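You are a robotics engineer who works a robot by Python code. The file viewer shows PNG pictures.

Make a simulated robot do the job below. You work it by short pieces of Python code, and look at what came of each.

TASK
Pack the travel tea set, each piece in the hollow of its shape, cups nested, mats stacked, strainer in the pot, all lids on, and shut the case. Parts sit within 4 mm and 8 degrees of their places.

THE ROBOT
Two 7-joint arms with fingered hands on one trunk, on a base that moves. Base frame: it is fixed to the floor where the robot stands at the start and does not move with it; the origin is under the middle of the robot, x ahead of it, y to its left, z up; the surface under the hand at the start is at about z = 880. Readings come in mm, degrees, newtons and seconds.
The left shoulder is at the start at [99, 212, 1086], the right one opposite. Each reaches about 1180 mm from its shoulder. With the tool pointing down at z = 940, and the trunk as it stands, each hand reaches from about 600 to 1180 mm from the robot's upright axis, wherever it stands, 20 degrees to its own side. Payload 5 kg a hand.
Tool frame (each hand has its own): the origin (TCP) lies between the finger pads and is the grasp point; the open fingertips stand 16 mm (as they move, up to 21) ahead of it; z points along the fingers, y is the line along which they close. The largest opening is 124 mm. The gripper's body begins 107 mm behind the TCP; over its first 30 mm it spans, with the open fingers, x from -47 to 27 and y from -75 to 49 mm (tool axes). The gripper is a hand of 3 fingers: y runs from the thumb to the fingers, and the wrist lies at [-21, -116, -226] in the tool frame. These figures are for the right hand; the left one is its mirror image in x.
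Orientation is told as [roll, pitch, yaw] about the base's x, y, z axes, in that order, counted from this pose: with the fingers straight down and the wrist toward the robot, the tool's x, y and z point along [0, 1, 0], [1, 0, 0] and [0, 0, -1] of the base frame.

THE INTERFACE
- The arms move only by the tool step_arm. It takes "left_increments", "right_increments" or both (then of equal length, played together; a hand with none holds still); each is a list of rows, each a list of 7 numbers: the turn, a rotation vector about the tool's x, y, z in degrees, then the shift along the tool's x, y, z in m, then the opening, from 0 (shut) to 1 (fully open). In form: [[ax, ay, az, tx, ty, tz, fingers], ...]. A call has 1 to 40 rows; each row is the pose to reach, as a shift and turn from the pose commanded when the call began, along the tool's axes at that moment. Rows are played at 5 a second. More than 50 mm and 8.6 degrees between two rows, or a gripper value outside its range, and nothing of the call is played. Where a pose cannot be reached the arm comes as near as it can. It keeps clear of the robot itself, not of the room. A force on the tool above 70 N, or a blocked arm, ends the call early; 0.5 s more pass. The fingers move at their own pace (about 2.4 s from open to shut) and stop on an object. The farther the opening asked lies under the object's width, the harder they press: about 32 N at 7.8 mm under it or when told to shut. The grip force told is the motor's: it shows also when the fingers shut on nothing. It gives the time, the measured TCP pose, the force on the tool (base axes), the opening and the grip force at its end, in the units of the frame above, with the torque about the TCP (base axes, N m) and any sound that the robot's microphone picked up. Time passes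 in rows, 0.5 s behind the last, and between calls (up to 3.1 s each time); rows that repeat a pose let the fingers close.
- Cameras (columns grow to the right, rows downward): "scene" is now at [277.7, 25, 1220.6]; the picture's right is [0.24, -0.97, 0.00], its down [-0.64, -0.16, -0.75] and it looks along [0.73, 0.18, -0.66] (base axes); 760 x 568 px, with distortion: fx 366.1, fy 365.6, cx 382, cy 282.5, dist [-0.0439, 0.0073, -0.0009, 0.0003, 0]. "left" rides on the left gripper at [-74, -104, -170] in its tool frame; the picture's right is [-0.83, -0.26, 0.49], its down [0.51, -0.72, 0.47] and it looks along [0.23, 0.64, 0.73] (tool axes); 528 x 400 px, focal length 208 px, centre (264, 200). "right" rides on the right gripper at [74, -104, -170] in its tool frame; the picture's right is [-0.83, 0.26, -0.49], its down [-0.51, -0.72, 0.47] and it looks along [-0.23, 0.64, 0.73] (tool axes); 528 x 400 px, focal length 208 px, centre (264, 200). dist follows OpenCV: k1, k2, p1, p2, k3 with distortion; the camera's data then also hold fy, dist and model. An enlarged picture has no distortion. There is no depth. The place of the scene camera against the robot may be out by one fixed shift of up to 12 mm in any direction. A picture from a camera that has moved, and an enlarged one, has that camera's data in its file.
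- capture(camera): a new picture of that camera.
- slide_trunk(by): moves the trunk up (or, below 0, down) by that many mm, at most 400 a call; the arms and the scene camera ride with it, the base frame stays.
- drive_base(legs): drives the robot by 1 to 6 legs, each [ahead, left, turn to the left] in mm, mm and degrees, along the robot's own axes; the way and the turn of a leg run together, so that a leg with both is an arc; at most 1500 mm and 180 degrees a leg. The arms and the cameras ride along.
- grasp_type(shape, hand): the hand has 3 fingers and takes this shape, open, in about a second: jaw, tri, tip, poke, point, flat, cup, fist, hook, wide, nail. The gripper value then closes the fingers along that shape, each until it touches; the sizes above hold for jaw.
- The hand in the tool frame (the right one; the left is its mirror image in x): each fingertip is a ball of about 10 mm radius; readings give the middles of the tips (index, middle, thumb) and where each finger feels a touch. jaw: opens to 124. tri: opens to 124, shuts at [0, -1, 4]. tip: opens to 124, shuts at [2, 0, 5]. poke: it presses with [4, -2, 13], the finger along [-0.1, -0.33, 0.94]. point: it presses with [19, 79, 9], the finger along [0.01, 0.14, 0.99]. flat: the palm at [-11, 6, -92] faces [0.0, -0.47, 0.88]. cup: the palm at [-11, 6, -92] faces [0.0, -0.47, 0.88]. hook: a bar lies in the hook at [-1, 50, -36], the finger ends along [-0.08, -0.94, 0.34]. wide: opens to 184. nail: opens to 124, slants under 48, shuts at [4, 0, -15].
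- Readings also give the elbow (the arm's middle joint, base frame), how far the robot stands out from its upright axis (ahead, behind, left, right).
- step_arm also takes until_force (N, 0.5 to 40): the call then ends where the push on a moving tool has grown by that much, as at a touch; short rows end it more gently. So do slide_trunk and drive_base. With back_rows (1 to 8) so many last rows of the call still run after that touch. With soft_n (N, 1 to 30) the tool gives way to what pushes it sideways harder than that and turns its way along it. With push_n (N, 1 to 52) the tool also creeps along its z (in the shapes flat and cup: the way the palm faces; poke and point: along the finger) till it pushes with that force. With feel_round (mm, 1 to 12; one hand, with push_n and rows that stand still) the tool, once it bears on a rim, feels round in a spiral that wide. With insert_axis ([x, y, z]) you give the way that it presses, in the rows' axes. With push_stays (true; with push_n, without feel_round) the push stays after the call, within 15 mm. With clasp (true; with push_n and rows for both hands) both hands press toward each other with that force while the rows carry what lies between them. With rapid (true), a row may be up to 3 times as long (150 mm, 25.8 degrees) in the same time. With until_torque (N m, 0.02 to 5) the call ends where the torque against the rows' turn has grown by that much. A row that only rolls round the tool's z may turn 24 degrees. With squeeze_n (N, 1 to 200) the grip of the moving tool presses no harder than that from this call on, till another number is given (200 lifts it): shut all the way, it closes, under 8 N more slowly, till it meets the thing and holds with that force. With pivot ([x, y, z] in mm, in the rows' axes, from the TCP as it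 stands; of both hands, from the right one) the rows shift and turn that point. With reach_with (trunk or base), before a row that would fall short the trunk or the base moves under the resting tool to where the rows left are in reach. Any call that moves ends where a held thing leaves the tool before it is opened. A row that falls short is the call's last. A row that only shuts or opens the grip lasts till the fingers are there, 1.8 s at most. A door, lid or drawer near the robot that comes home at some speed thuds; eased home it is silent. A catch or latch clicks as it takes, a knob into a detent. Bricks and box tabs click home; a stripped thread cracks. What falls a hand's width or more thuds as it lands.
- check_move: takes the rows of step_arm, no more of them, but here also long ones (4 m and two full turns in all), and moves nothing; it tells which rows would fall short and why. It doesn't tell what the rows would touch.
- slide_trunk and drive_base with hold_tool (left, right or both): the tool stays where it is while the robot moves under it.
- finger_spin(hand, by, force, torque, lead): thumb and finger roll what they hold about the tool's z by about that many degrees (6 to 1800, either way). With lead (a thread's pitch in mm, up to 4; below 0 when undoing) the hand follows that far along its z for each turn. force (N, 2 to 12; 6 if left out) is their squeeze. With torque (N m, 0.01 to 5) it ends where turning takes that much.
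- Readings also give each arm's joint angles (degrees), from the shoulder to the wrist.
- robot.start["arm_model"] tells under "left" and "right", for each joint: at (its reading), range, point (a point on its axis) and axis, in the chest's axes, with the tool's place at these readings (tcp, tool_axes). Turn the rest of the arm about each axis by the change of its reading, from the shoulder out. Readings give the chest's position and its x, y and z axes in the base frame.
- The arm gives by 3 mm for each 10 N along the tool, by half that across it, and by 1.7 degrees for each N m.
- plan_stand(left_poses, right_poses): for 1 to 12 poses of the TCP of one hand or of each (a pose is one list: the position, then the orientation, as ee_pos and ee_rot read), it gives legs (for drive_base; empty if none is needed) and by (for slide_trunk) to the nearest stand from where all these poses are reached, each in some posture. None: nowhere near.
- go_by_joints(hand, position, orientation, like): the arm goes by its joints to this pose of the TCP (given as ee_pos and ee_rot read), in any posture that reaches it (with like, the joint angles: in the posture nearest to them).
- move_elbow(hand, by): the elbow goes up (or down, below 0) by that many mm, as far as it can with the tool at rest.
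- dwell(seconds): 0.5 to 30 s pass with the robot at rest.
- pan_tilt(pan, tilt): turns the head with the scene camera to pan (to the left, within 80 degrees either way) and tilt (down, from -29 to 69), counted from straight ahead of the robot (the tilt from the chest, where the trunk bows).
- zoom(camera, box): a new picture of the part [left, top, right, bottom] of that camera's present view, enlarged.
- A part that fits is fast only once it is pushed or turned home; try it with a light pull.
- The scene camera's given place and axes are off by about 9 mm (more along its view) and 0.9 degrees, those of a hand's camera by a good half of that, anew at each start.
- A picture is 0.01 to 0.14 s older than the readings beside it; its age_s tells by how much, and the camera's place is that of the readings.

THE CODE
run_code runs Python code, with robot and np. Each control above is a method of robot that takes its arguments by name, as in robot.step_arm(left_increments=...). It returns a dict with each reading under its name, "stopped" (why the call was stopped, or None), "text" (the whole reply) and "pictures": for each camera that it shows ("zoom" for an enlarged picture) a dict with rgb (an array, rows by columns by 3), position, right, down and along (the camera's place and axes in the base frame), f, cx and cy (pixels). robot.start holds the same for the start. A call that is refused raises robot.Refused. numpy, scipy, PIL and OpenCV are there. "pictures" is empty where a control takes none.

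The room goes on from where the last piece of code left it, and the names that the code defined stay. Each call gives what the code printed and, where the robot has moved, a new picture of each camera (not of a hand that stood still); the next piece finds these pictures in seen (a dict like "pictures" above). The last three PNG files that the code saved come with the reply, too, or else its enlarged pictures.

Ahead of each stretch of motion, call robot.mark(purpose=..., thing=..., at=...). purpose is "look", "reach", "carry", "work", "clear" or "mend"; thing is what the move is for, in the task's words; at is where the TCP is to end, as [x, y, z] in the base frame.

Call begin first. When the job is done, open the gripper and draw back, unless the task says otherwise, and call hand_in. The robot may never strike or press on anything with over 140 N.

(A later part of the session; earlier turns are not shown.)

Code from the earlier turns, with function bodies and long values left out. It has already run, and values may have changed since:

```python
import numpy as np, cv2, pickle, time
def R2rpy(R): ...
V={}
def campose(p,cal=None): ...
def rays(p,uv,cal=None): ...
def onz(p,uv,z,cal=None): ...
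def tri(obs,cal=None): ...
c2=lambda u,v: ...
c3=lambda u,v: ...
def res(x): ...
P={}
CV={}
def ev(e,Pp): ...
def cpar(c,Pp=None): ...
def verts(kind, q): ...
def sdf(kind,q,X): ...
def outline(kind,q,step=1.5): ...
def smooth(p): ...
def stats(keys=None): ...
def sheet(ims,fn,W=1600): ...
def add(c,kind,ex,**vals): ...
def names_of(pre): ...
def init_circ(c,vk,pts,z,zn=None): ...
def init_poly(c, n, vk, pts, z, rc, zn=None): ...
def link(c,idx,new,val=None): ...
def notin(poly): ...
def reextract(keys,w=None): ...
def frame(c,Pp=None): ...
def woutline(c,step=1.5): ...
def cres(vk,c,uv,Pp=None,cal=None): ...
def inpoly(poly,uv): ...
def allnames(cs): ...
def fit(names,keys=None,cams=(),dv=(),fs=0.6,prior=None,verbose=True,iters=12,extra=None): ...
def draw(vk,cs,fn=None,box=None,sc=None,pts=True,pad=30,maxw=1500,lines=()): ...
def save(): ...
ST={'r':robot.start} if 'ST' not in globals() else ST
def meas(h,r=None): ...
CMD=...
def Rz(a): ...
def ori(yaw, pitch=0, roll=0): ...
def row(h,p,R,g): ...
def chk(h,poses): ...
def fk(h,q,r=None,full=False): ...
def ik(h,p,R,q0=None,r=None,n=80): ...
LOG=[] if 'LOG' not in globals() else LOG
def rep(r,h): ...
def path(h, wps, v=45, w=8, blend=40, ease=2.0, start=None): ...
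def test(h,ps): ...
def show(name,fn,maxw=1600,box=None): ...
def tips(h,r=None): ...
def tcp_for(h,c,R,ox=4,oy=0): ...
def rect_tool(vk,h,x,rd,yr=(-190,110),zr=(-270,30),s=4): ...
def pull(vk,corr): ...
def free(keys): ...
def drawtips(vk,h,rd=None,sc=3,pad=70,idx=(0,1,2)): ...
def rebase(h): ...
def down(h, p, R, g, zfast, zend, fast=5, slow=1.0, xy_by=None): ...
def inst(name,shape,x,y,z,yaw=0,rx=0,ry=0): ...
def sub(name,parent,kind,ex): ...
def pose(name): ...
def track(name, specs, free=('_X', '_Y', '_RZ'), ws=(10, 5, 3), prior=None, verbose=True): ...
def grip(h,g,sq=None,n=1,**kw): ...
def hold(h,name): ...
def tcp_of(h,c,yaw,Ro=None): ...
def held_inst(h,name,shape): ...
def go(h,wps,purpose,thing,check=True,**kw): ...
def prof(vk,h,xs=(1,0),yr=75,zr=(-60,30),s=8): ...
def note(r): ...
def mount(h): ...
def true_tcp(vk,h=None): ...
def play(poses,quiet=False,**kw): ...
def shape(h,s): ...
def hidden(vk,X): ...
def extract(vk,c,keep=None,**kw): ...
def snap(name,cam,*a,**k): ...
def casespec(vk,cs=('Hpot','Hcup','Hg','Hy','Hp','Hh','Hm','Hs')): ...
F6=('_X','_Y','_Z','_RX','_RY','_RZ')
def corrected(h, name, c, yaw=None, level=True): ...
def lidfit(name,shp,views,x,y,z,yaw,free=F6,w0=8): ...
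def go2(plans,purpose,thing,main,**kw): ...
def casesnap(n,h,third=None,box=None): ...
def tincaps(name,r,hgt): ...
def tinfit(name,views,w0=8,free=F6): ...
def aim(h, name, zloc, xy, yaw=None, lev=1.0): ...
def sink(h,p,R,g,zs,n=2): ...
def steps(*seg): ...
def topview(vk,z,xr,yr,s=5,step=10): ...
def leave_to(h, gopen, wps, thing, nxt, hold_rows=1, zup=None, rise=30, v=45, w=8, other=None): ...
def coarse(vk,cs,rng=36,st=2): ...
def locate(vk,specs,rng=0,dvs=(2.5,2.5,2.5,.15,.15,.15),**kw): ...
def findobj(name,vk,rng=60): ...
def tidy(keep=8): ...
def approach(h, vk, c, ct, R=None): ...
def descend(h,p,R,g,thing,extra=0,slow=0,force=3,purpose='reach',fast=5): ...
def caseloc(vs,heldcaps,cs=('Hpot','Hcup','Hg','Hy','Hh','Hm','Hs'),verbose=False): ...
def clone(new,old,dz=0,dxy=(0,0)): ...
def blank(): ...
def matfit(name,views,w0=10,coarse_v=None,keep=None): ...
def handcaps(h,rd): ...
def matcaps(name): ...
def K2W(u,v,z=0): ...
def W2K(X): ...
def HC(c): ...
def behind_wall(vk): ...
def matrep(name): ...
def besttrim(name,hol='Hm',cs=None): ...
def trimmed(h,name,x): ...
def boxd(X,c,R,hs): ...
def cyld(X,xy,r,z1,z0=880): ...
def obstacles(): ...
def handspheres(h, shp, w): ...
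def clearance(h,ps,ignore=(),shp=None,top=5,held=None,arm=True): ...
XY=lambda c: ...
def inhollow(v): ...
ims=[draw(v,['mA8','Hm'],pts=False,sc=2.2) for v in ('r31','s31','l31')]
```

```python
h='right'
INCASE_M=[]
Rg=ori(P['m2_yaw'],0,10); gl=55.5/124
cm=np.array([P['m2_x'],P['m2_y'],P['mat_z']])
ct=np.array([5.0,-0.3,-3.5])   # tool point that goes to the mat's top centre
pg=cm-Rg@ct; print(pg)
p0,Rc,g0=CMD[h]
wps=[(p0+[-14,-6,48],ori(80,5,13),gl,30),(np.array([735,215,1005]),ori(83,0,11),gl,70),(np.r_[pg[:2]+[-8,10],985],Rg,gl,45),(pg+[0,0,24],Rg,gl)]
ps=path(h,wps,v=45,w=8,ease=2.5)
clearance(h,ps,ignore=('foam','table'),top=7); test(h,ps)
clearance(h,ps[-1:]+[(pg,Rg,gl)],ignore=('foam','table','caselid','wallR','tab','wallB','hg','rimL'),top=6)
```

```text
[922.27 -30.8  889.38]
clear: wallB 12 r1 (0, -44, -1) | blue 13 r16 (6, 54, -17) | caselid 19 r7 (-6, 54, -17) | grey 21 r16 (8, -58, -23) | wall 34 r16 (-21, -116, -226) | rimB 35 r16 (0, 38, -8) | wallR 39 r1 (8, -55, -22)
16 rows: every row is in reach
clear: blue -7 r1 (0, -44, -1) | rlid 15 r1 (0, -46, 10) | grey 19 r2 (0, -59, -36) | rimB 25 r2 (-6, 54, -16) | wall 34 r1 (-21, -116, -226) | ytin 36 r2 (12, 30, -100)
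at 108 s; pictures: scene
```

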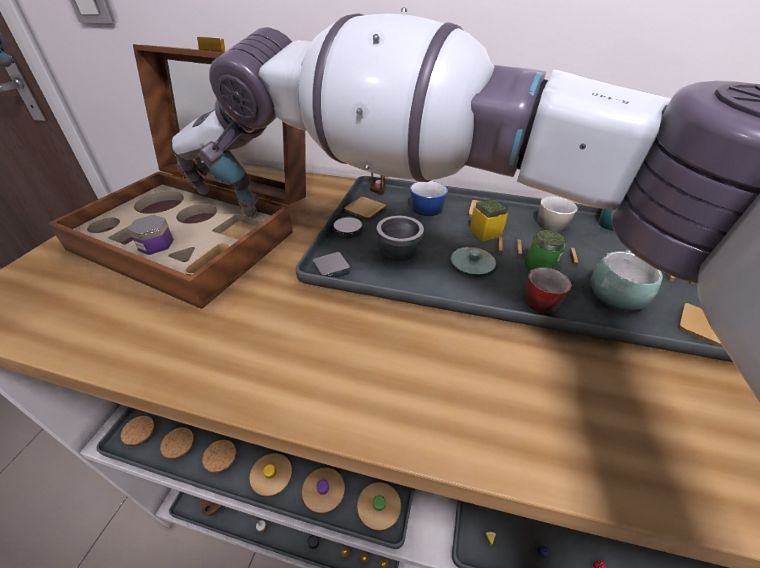

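```python
def clear_at(h,poses,**kw):
    old=CMD[h]; w=ST['r'][h+'_gripper_width']; CMD[h]=list(poses[0]); ST['r'][h+'_gripper_width']=poses[0][2]*124 if poses[0][2]>0 else w
    try: return clearance(h,poses,**kw)
    finally: CMD[h]=old; ST['r'][h+'_gripper_width']=w
d=clear_at(h,[ps[-1],(pg,Rg,gl)],ignore=('table',))
if d>2:
    robot.mark(purpose='reach',thing='mat',at=[float(a) for a in pg])
    r=play({h:ps})
    snap('r33','right',[100,100,420,400],4); snap('s33','scene',[380,160,640,290],6)
    show('r33','o1.png'); show('s33','o2.png')
```

```text
clear: blue 2 r2 (6, 64, -45) | grey 19 r2 (0, -59, -36) | rimB 25 r2 (-6, 54, -17) | wall 34 r1 (-21, -116, -226) | ytin 36 r2 (12, 30, -100)
t=111.8 stop=None | right pos [923.7 -31.6 912.6] rot [-9.9 -0.1 86.6] F [-0.2  0.4  0.9] T [0.06 0.01 0.01] w 55.7 gf 0.0
    right_fingertips: [[2.4, 38.2, -7.9], [-13.3, -4.1, -56.9], [1.4, -39.1, -9.8]]
    right joints allow a turn about the tool's z of: [220.0, -80.0]
    off cmd [ 1.43 -0.8  -0.78] [ 0.11  0.09 -0.17]
o1.png scale 1
o2.png scale 1
at 112 s; pictures: scene, right, o1.png, o2.png
```

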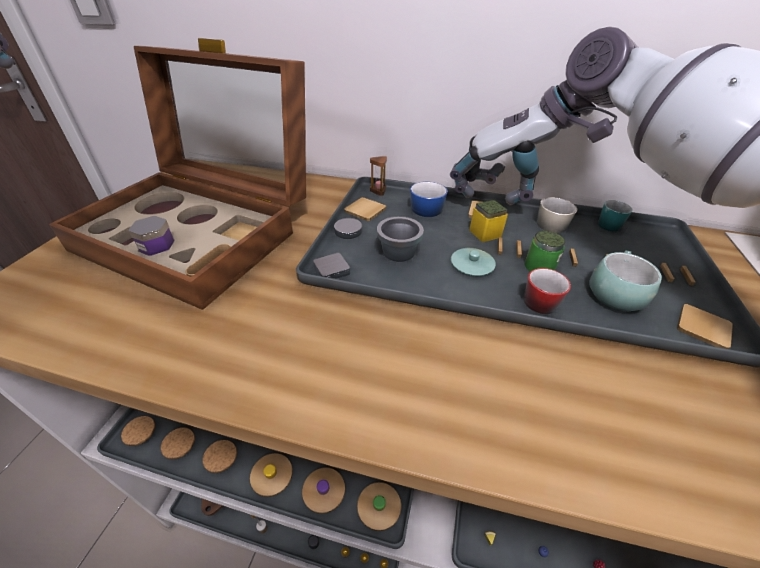

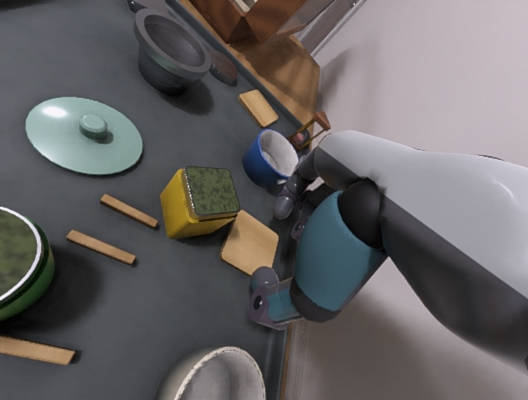

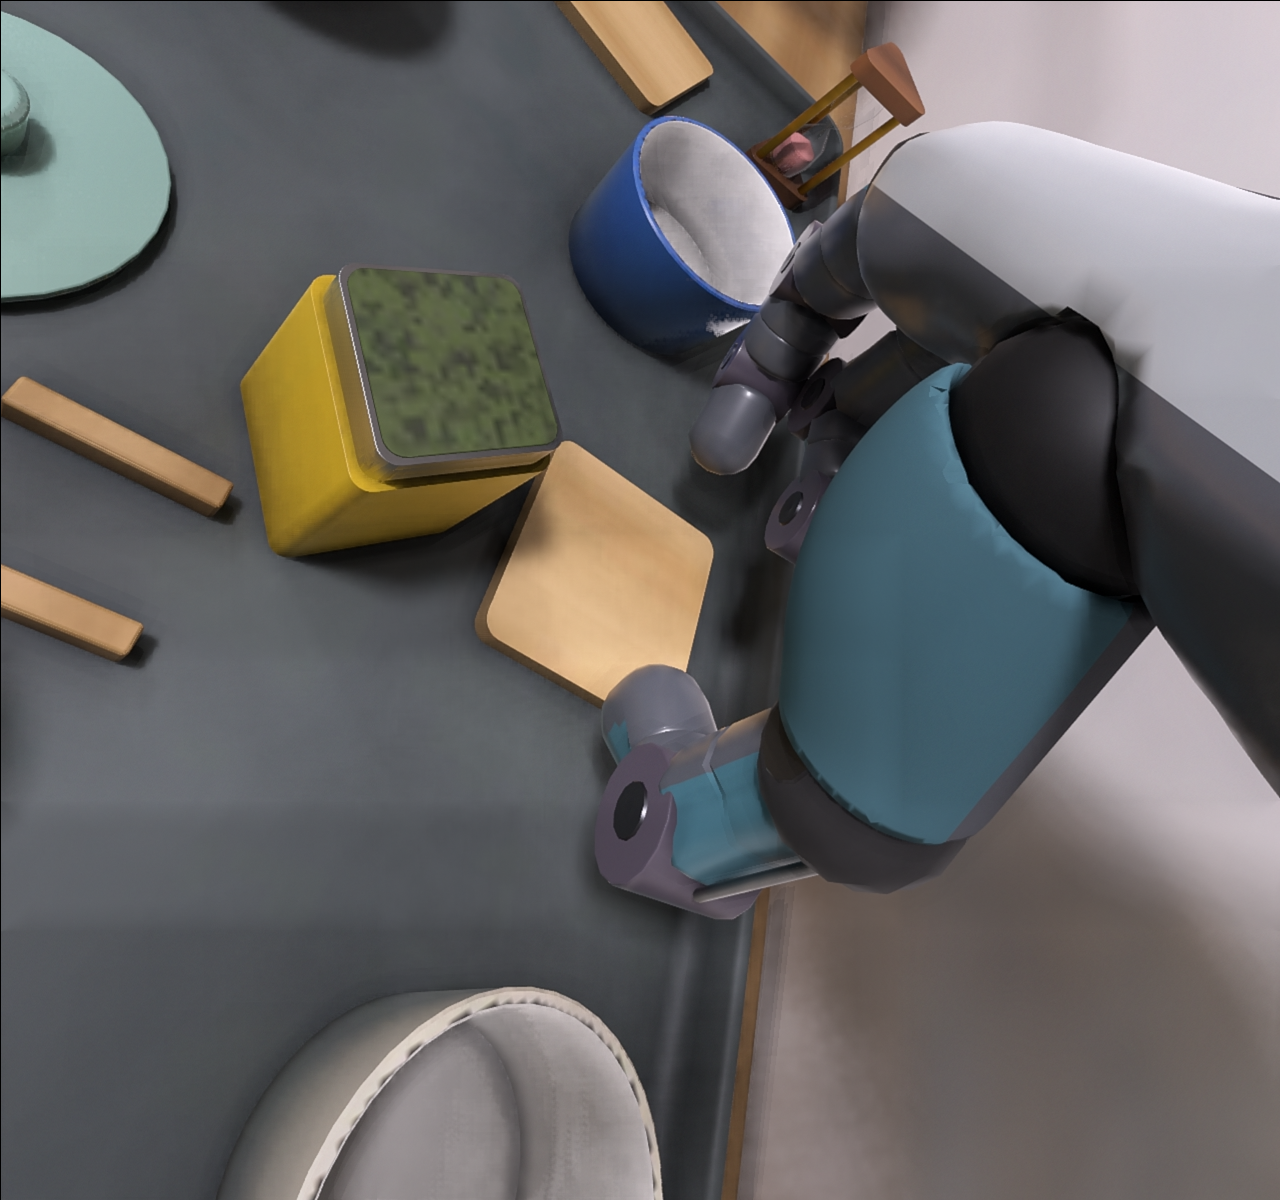

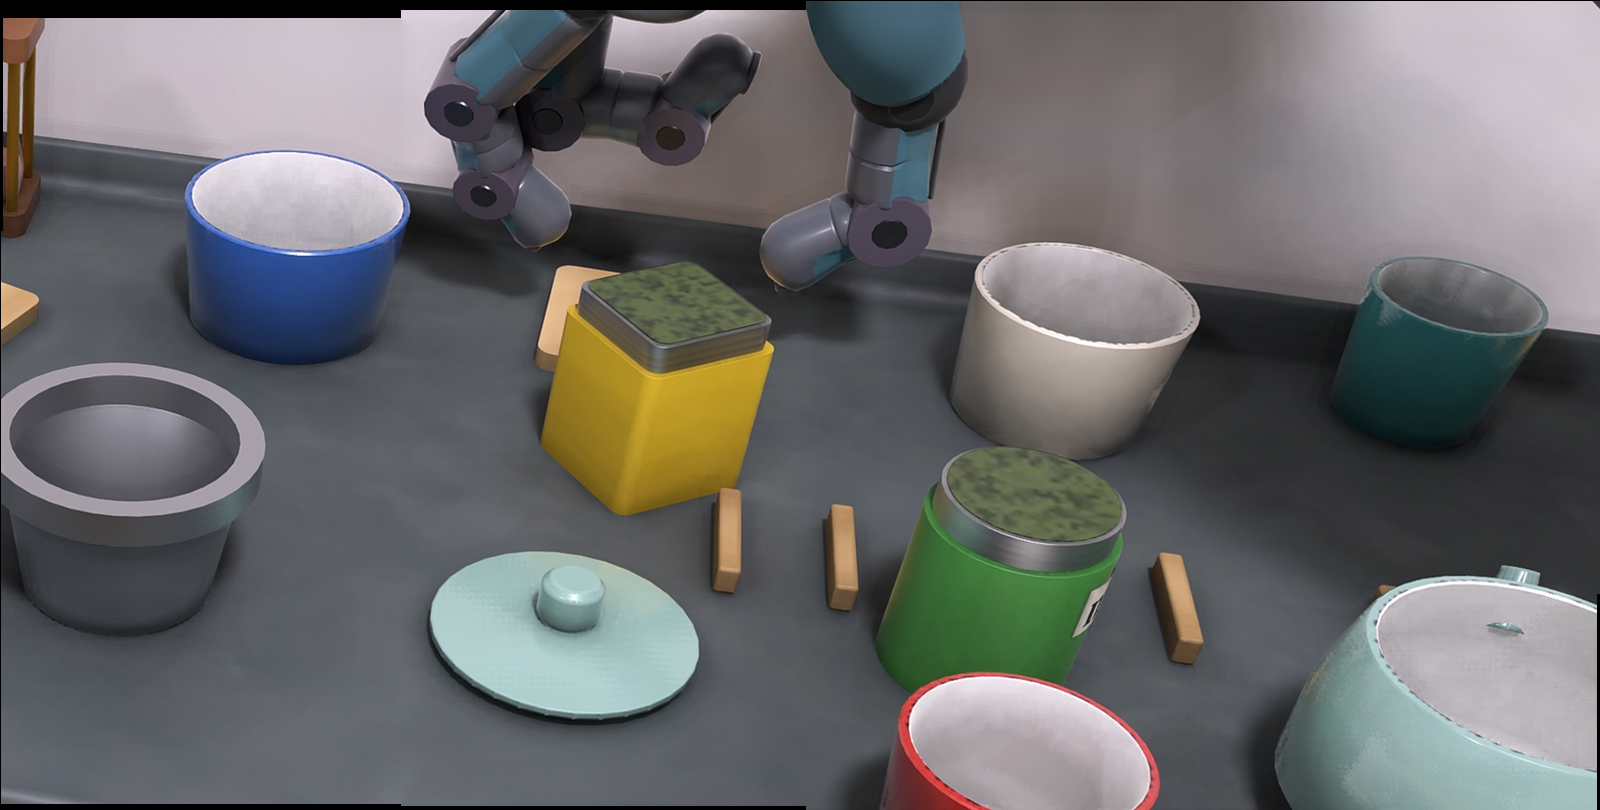

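```python
snap('r33','right',[20,20,340,400],4)
far=dict(side='far')
locate('r33',{'plid':{},'ytin':far,'bluei':dict(pol=-1),'m1':far,'m2':{},'str':far,'grey':far},rng=20)
locate('s33',{'plid':{},'ytin':far,'bluei':dict(pol=-1),'str':far,'grey':far,'gtin':far,'teali':dict(pol=-1)})
inst('mB','mat',P['m2_x'],P['m2_y'],P['mat_z'],P['m2_yaw'])
track('mB',{('r33','mB'):{}},ws=(5,3))
pt,Rt=true_tcp('r33'); print('true',pt,R2rpy(Rt),'cmd',CMD[h][0],R2rpy(CMD[h][1]))
def onplane(vk,uv,p0,n):
    R,t=campose(V[vk]); p=V[vk]; d=R@np.array([(uv[0]-p['cx'])/p['f'],(uv[1]-p['cy'])/p['f'],1]); return t+d*((p0-t)@n)/(d@n)
s=V['s33']['rgb'].shape[1]/1600
for nm,uv,x in (('PIP',(460,113),13),('PIPedge',(425,106),13),('DIP',(484,195),12),('DIPedge',(454,192),12),('tk',(889,233),14),('tkedge',(931,230),14),('inail',(541,249),5),('tnail',(778,291),5)):
    X=onplane('s33',np.array(uv)*s,pt+Rt[:,0]*x,Rt[:,0]); print(nm,(Rt.T@(X-pt)).round(1))
draw('r33',['mB','ytin','bluei','plid'],'o1.png')
print(P['blue_x'],P['blue_y'],P['blue_r'])
```

```text
dv r33 [-0.01 -0.33  0.88 -0.07 -0.03  0.03] ('r33', 'plid') 142 med -0.09 mad 0.26 | ('r33', 'ytin') 25 med -0.92 mad 0.92 | ('r33', 'bluei') 95 med -0.11 mad 0.23 | ('r33', 'm1') 74 med 0.03 mad 0.05 | ('r33', 'm2') 123 med -0.02 mad 0.19 | ('r33', 'str') 30 med -0.03 mad 0.13 | ('r33', 'grey') 23 med 0.01 mad 0.13 | 
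dv s33 [ 0.26  0.38 -0.19  0.03 -0.03 -0.02] ('s33', 'plid') 142 med -0.04 mad 0.13 | ('s33', 'ytin') 49 med 0.13 mad 0.42 | ('s33', 'bluei') 133 med -0.17 mad 0.17 | ('s33', 'str') 60 med -0.11 mad 0.11 | ('s33', 'grey') 59 med -0.12 mad 0.15 | ('s33', 'gtin') 41 med 0.13 mad 0.58 | ('s33', 'teali') 66 med 0.29 mad 0.29 | 
mB [916.85 -30.8  891.96   0.     0.    86.85] sd {'_X': 0.07, '_Y': 0.07, '_RZ': 0.23} ('r33', 'mB') 123 med -0.01 mad 0.04 | 
true [922.99 -31.57 913.03] [-9.82 -0.11 86.69] cmd [922.27 -30.8  913.38] [-10.     0.    86.77]
PIP [ 13.   64.5 -46.5]
PIPedge [ 13.   74.9 -47.2]
DIP [ 12.   54.1 -19.1]
DIPedge [ 12.   63.  -18.5]
tk [ 14.  -60.9 -28.7]
tkedge [ 14.  -71.6 -31.8]
inail [ 5.  34.8  2.3]
tnail [  5.  -36.7   3.9]
900.1707593437199 77.8556066917388 33.98671875799412
at 112 s; pictures: o1.png
```

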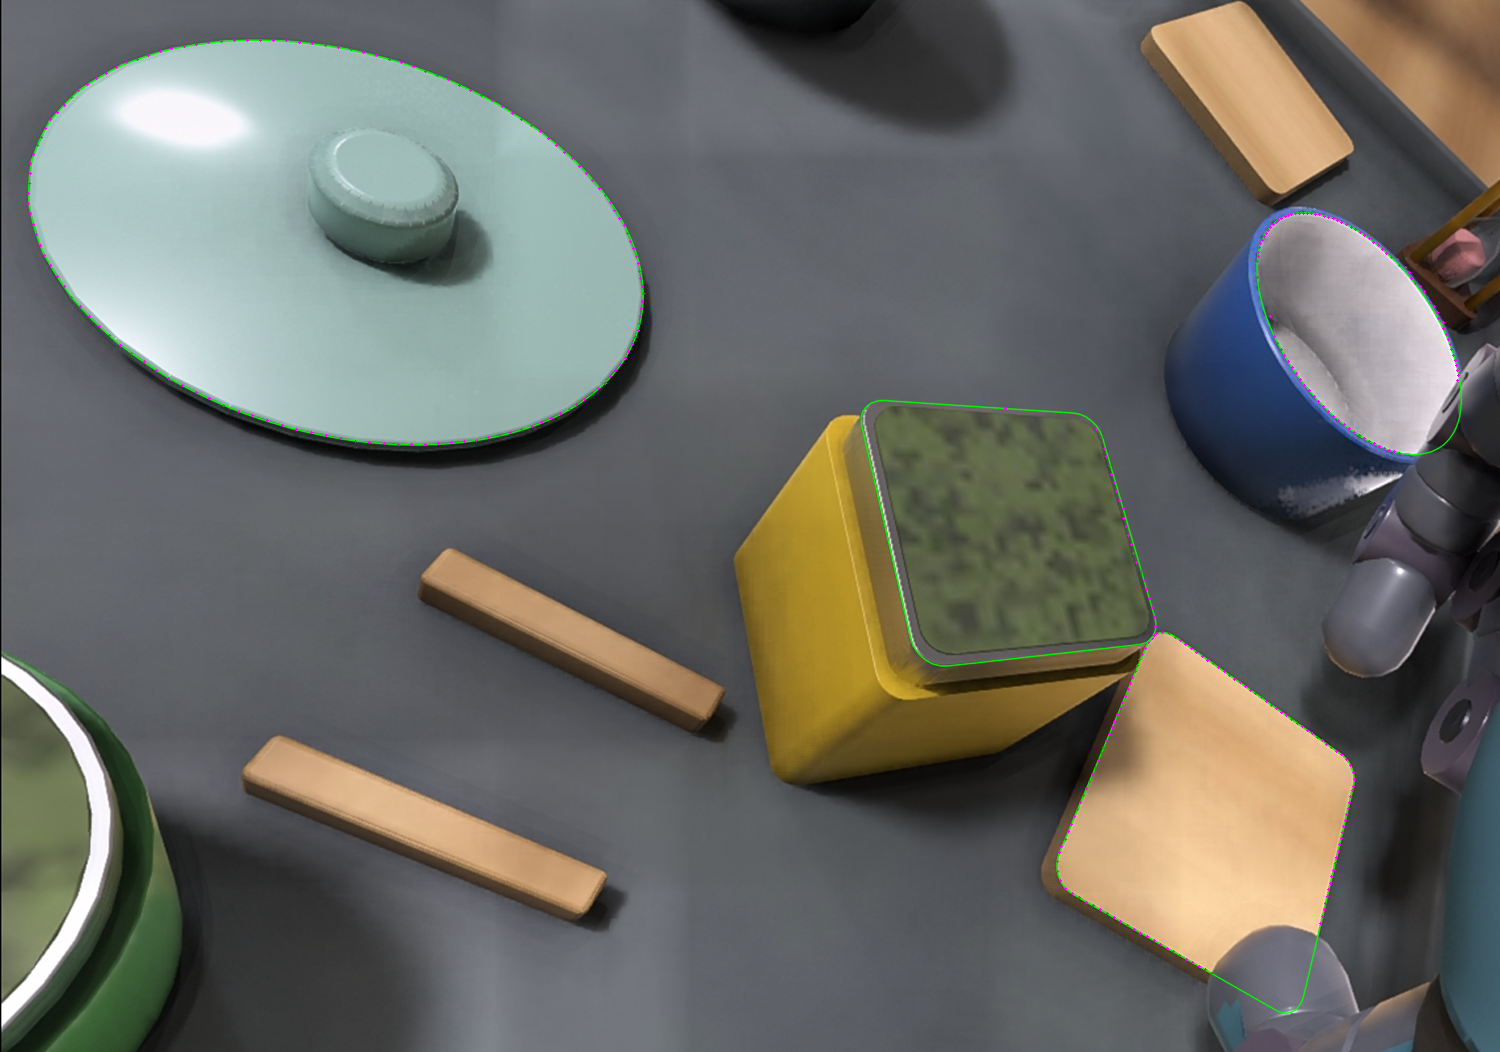

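```python
cm=np.array([P['mB_X'],P['mB_Y'],P['mat_z']])
p,R=approach(h,'r33',cm,[5.0,-0.5,-2.5],ori(P['mB_RZ'],0,10)); print(p)
r=descend(h,p,R,CMD[h][2],'mat',extra=3.5,slow=4,force=2.5)
snap('r34','right',[20,20,340,400],4)
locate('r34',{'plid':{},'bluei':dict(pol=-1),'m1':far,'str':far,'grey':far},rng=20,verbose=False)
pt,Rt=true_tcp('r34'); print('true',pt,R2rpy(Rt),'cmd',CMD[h][0])
clone('mB1','mB'); track('mB1',{('r34','mB1'):{}},ws=(6,3)); print('in tool',Rt.T@(frame('mB1')[1]-pt))
draw('r34',['mB1'],'o1.png',pad=120)
```

```text
[921.51 -29.83 890.71]
t=115.1 stop=stopped in row 14 (right hand): the force on the tool changed by as much as was asked; the commanded pose now lies on the row's line, as far along as the tool got | right pos [920.9 -30.8 890.5] rot [-10.1   0.1  86.8] F [-0.1  0.2  1.3] T [ 0.03 -0.01 -0.02] w 55.2 gf 0.0
    right_fingertips: [[1.2, 38.3, -8.3], [-13.3, -4.1, -56.9], [1.4, -39.1, -9.8]]
    right_touch: [[6.1, 34.6, 3.4], -, -]
    right joints allow a turn about the tool's z of: [220.0, -110.0]
    stopped in row 14 (right hand): the force on the tool changed by as much as was asked; the commanded pose now lies on the row's line, as far along as the tool got
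    off cmd [-0.61 -0.97  0.  ] [ 0.02  0.08 -0.13]
true [921.01 -30.68 890.47] [-10.     0.16  86.92] cmd [921.51 -29.83 890.5 ]
mB1 [916.95 -30.77 891.96   0.     0.    86.85] sd {'_X': 0.07, '_Y': 0.08, '_RZ': 0.23} ('r34', 'mB1') 99 med 0.07 mad 0.11 | 
in tool [ 3.73 -0.32 -2.16]
at 115 s; pictures: scene, right, o1.png
```

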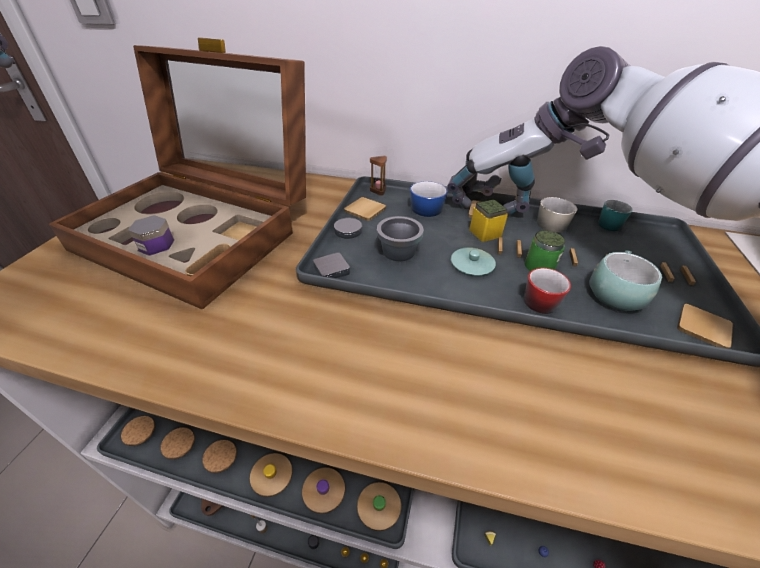

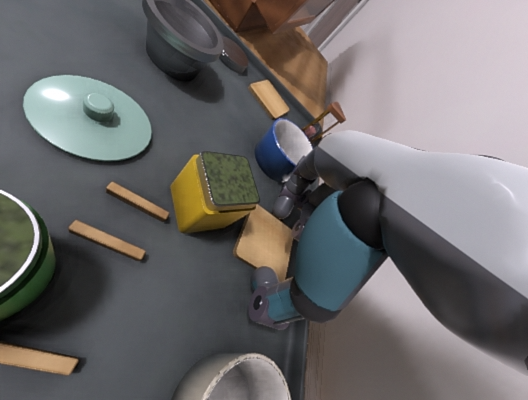

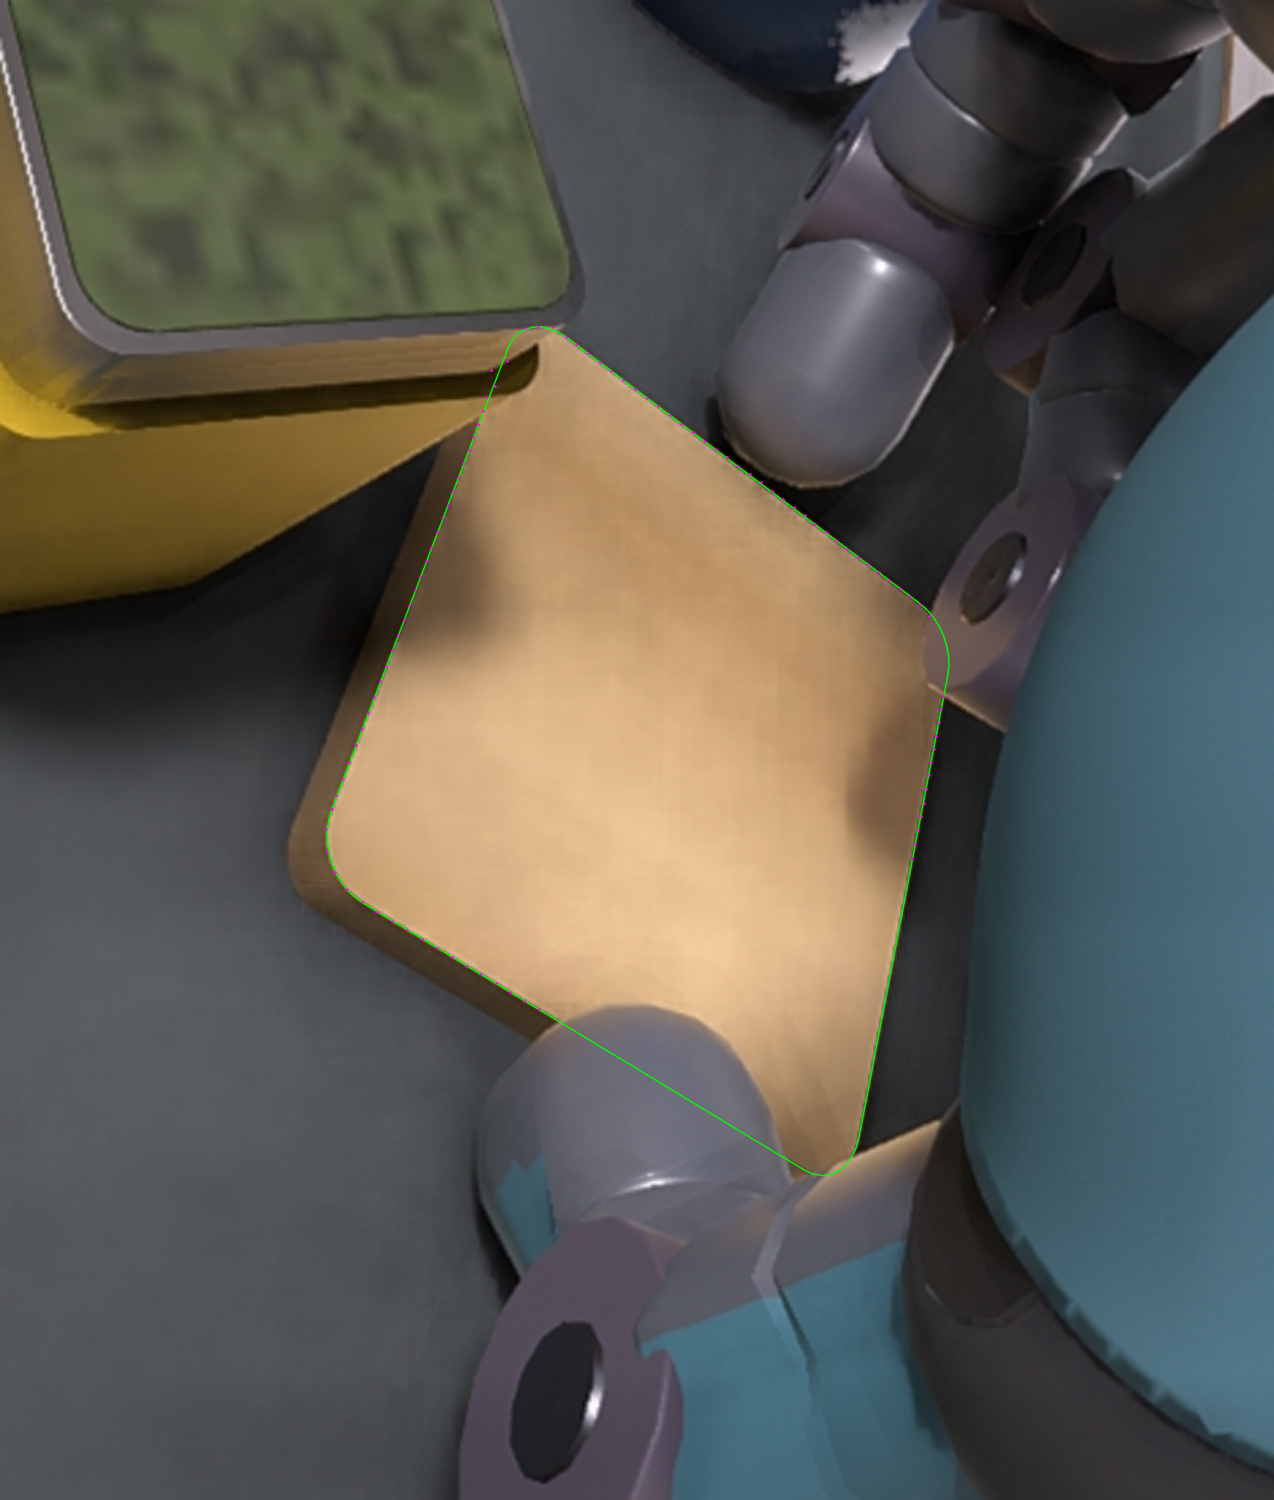

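```python
p0,Rc,g=CMD[h]; bx=-Rc[:,0].copy(); bx[2]=0; bx/=np.linalg.norm(bx)
pa=p0+bx*2.0
ps=[(pa+[0,0,0.0],Rc,g),(pa+Rc[:,2]*3,Rc,0),(pa+Rc[:,2]*5.5,Rc,0),(pa+Rc[:,2]*6,Rc,0),(pa+Rc[:,2]*6,Rc,0)]
robot.mark(purpose='reach',thing='mat',at=[float(a) for a in ps[-1][0]])
r=play({h:ps},squeeze_n=13)
snap('r35','right',[20,20,340,400],4)
locate('r35',{'plid':{},'bluei':dict(pol=-1),'m1':far,'str':far,'grey':far},rng=20,verbose=False)
pt,Rt=true_tcp('r35'); print('true',pt,R2rpy(Rt),'cmd',CMD[h][0])
clone('mB2','mB1'); track('mB2',{('r35','mB2'):{}},ws=(8,4,3)); print('in tool',Rt.T@(frame('mB2')[1]-pt))
draw('r35',['mB2'],'o1.png',pad=120)
```

```text
t=116.5 stop=None | right pos [924.  -30.3 887.4] rot [-10.1   0.2  86.8] F [-0.7  0.1  5.9] T [-0.1   0.02 -0.03] w 50.4 gf 12.9
    right_fingertips: [[3.3, 34.1, -12.8], [-12.7, -4.0, -64.8], [2.3, -35.4, -13.5]]
    right_touch: [[-2.3, 29.2, -3.1], -, [0.5, -29.3, -4.3]]
    right joints allow a turn about the tool's z of: [220.0, -80.0]
    off cmd [-0.57 -0.3   2.81] [-0.08  0.08 -0.13]
true [923.38 -30.13 887.58] [-10.05   0.28  86.89] cmd [924.57 -30.   884.59]
mB2 [917.23 -30.1  891.96   0.     0.    87.3 ] sd {'_X': 0.07, '_Y': 0.08, '_RZ': 0.22} ('r35', 'mB2') 86 med 0.04 mad 0.09 | 
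in tool [ 5.28 -0.33 -5.38]
at 116 s; pictures: scene, right, o1.png
```

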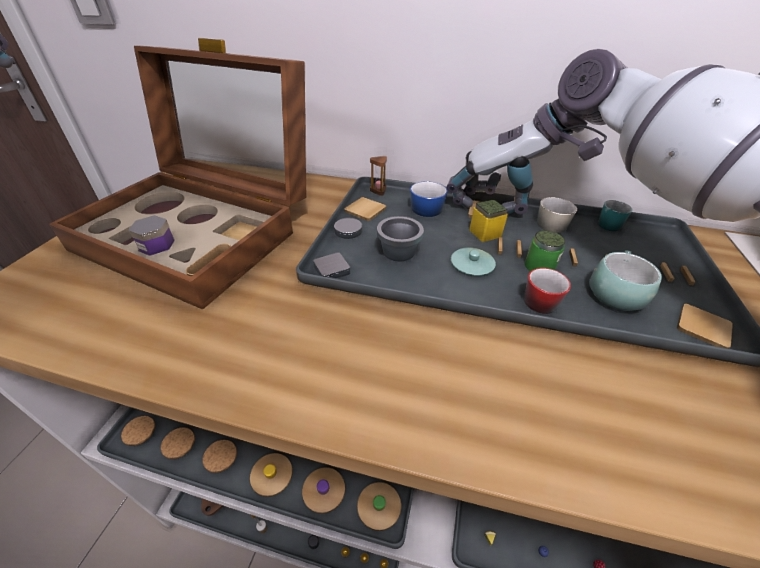

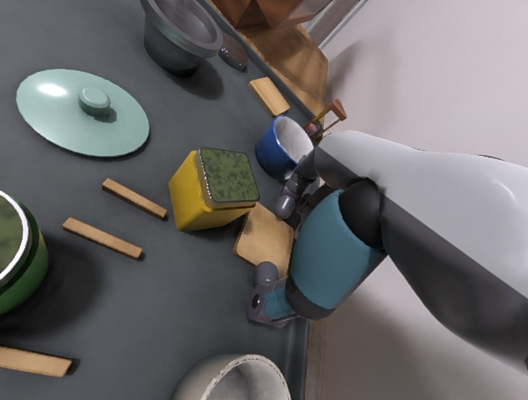

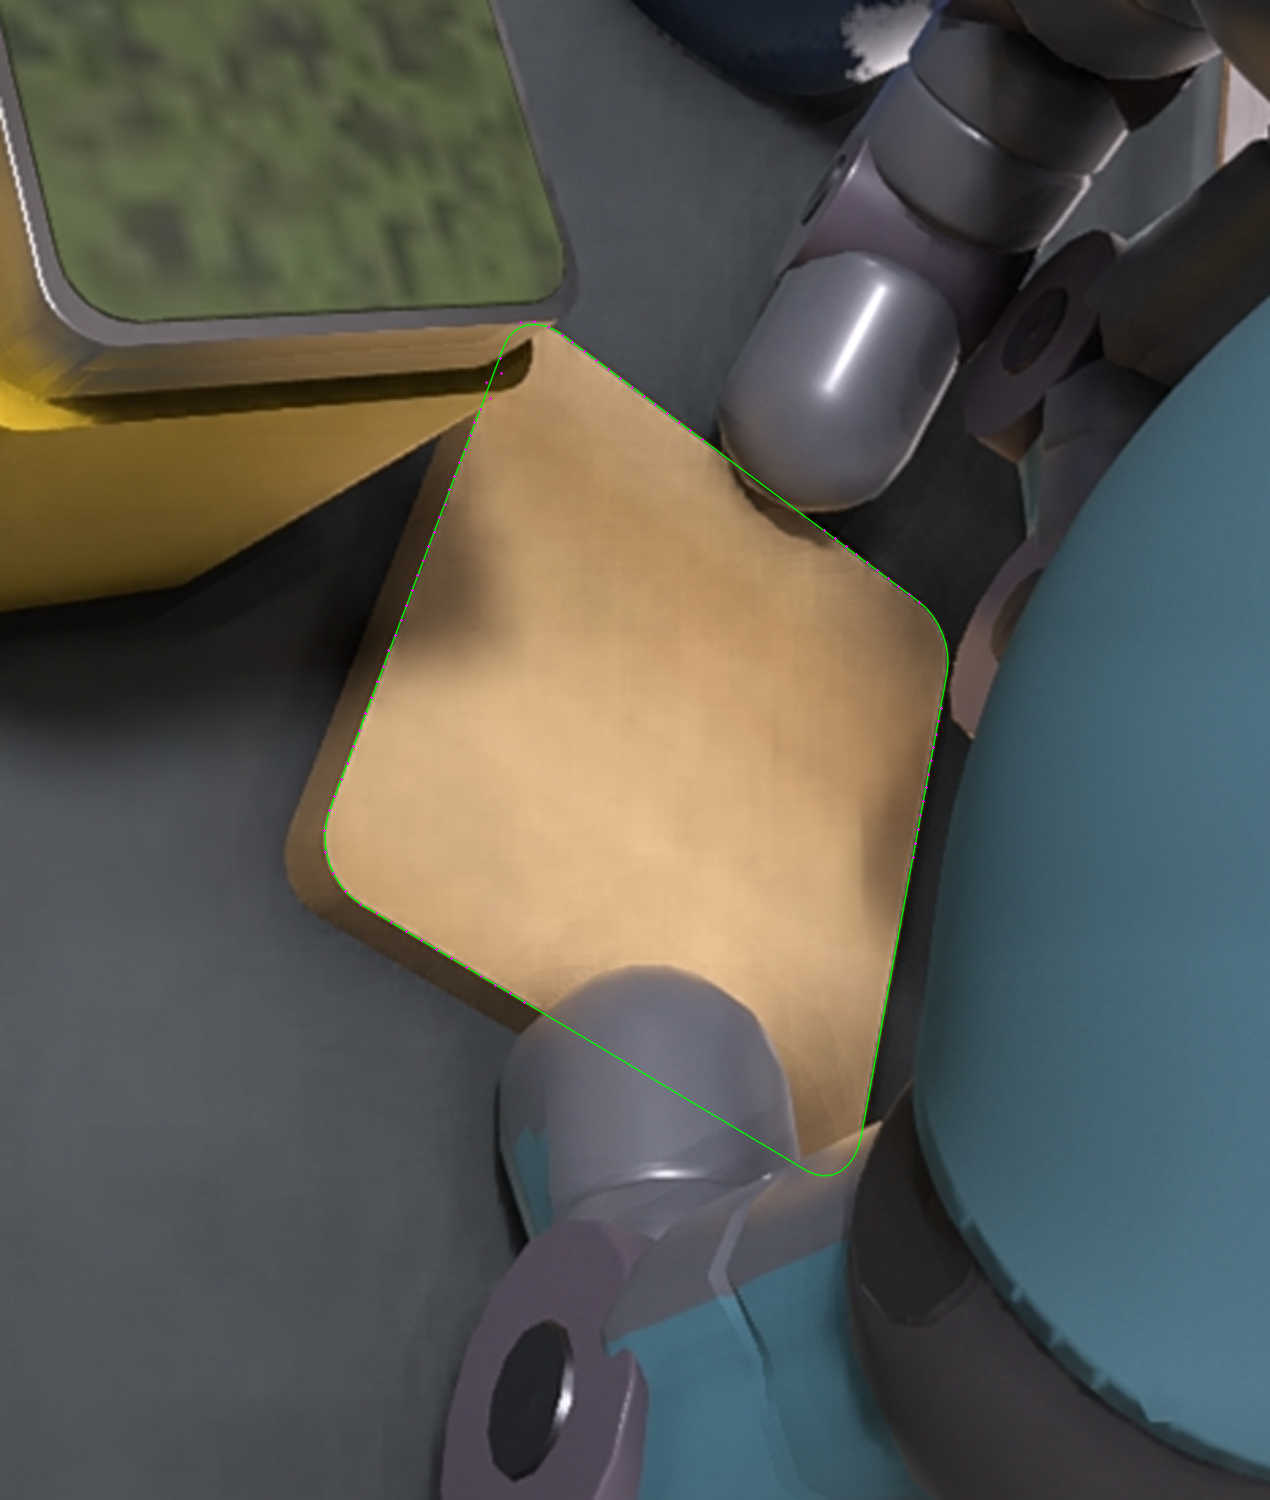

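```python
p0,Rc,g=CMD[h]
ps=[(p0+[0,0,z],Rc,0) for z in (1.5,3,4.5,6.5,10,15,21)]
robot.mark(purpose='carry',thing='mat',at=[float(a) for a in K2W(46,-92,922)])
r=play({h:ps})
snap('r36','right',[20,20,340,400],4); snap('s36','scene',[380,160,640,290],6)
locate('r36',{'plid':{},'bluei':dict(pol=-1),'m1':far,'str':far,'grey':far},rng=20,verbose=False)
pt1,Rt1=true_tcp('r36'); print('true',pt1,R2rpy(Rt1),'cmd',CMD[h][0])
clone('mB3','mB2',dz=pt1[2]-pt[2]-1,dxy=pt1[:2]-pt[:2]); pt,Rt=pt1,Rt1
track('mB3',{('r36','mB3'):{}},free=F6,ws=(12,6,3)); print('in tool',Rt.T@(frame('mB3')[1]-pt))
draw('r36',['mB3'],'o1.png',pad=120); draw('s36',['mB3'],'o2.png',pad=160)
```

```text
t=118.4 stop=None | right pos [922.7 -28.9 905.5] rot [-10.2   0.1  86.9] F [ 0.1  0.  -0.8] T [-0.02  0.02  0.  ] w 50.8 gf 13.0
    right_fingertips: [[3.3, 34.1, -12.8], [-13.2, -3.0, -70.6], [2.9, -35.0, -13.0]]
    right_touch: [[-3.4, 28.5, -3.7], -, [-1.9, -29.2, -1.4]]
    right joints allow a turn about the tool's z of: [220.0, -80.0]
    off cmd [-1.87  1.1  -0.09] [ 0.01 -0.02 -0.03]
true [923.58 -30.56 905.15] [-9.99  0.24 86.94] cmd [924.57 -30.   905.59]
mB3 [917.01 -30.65 908.44  -0.33  -6.07  86.47] sd {'_X': 0.47, '_Y': 0.56, '_Z': 0.89, '_RX': 0.53, '_RY': 0.4, '_RZ': 0.23} ('r36', 'mB3') 89 med -0.00 mad 0.05 | 
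in tool [ 5.89 -0.45 -4.38]
at 118 s; pictures: scene, right, o1.png, o2.png
```

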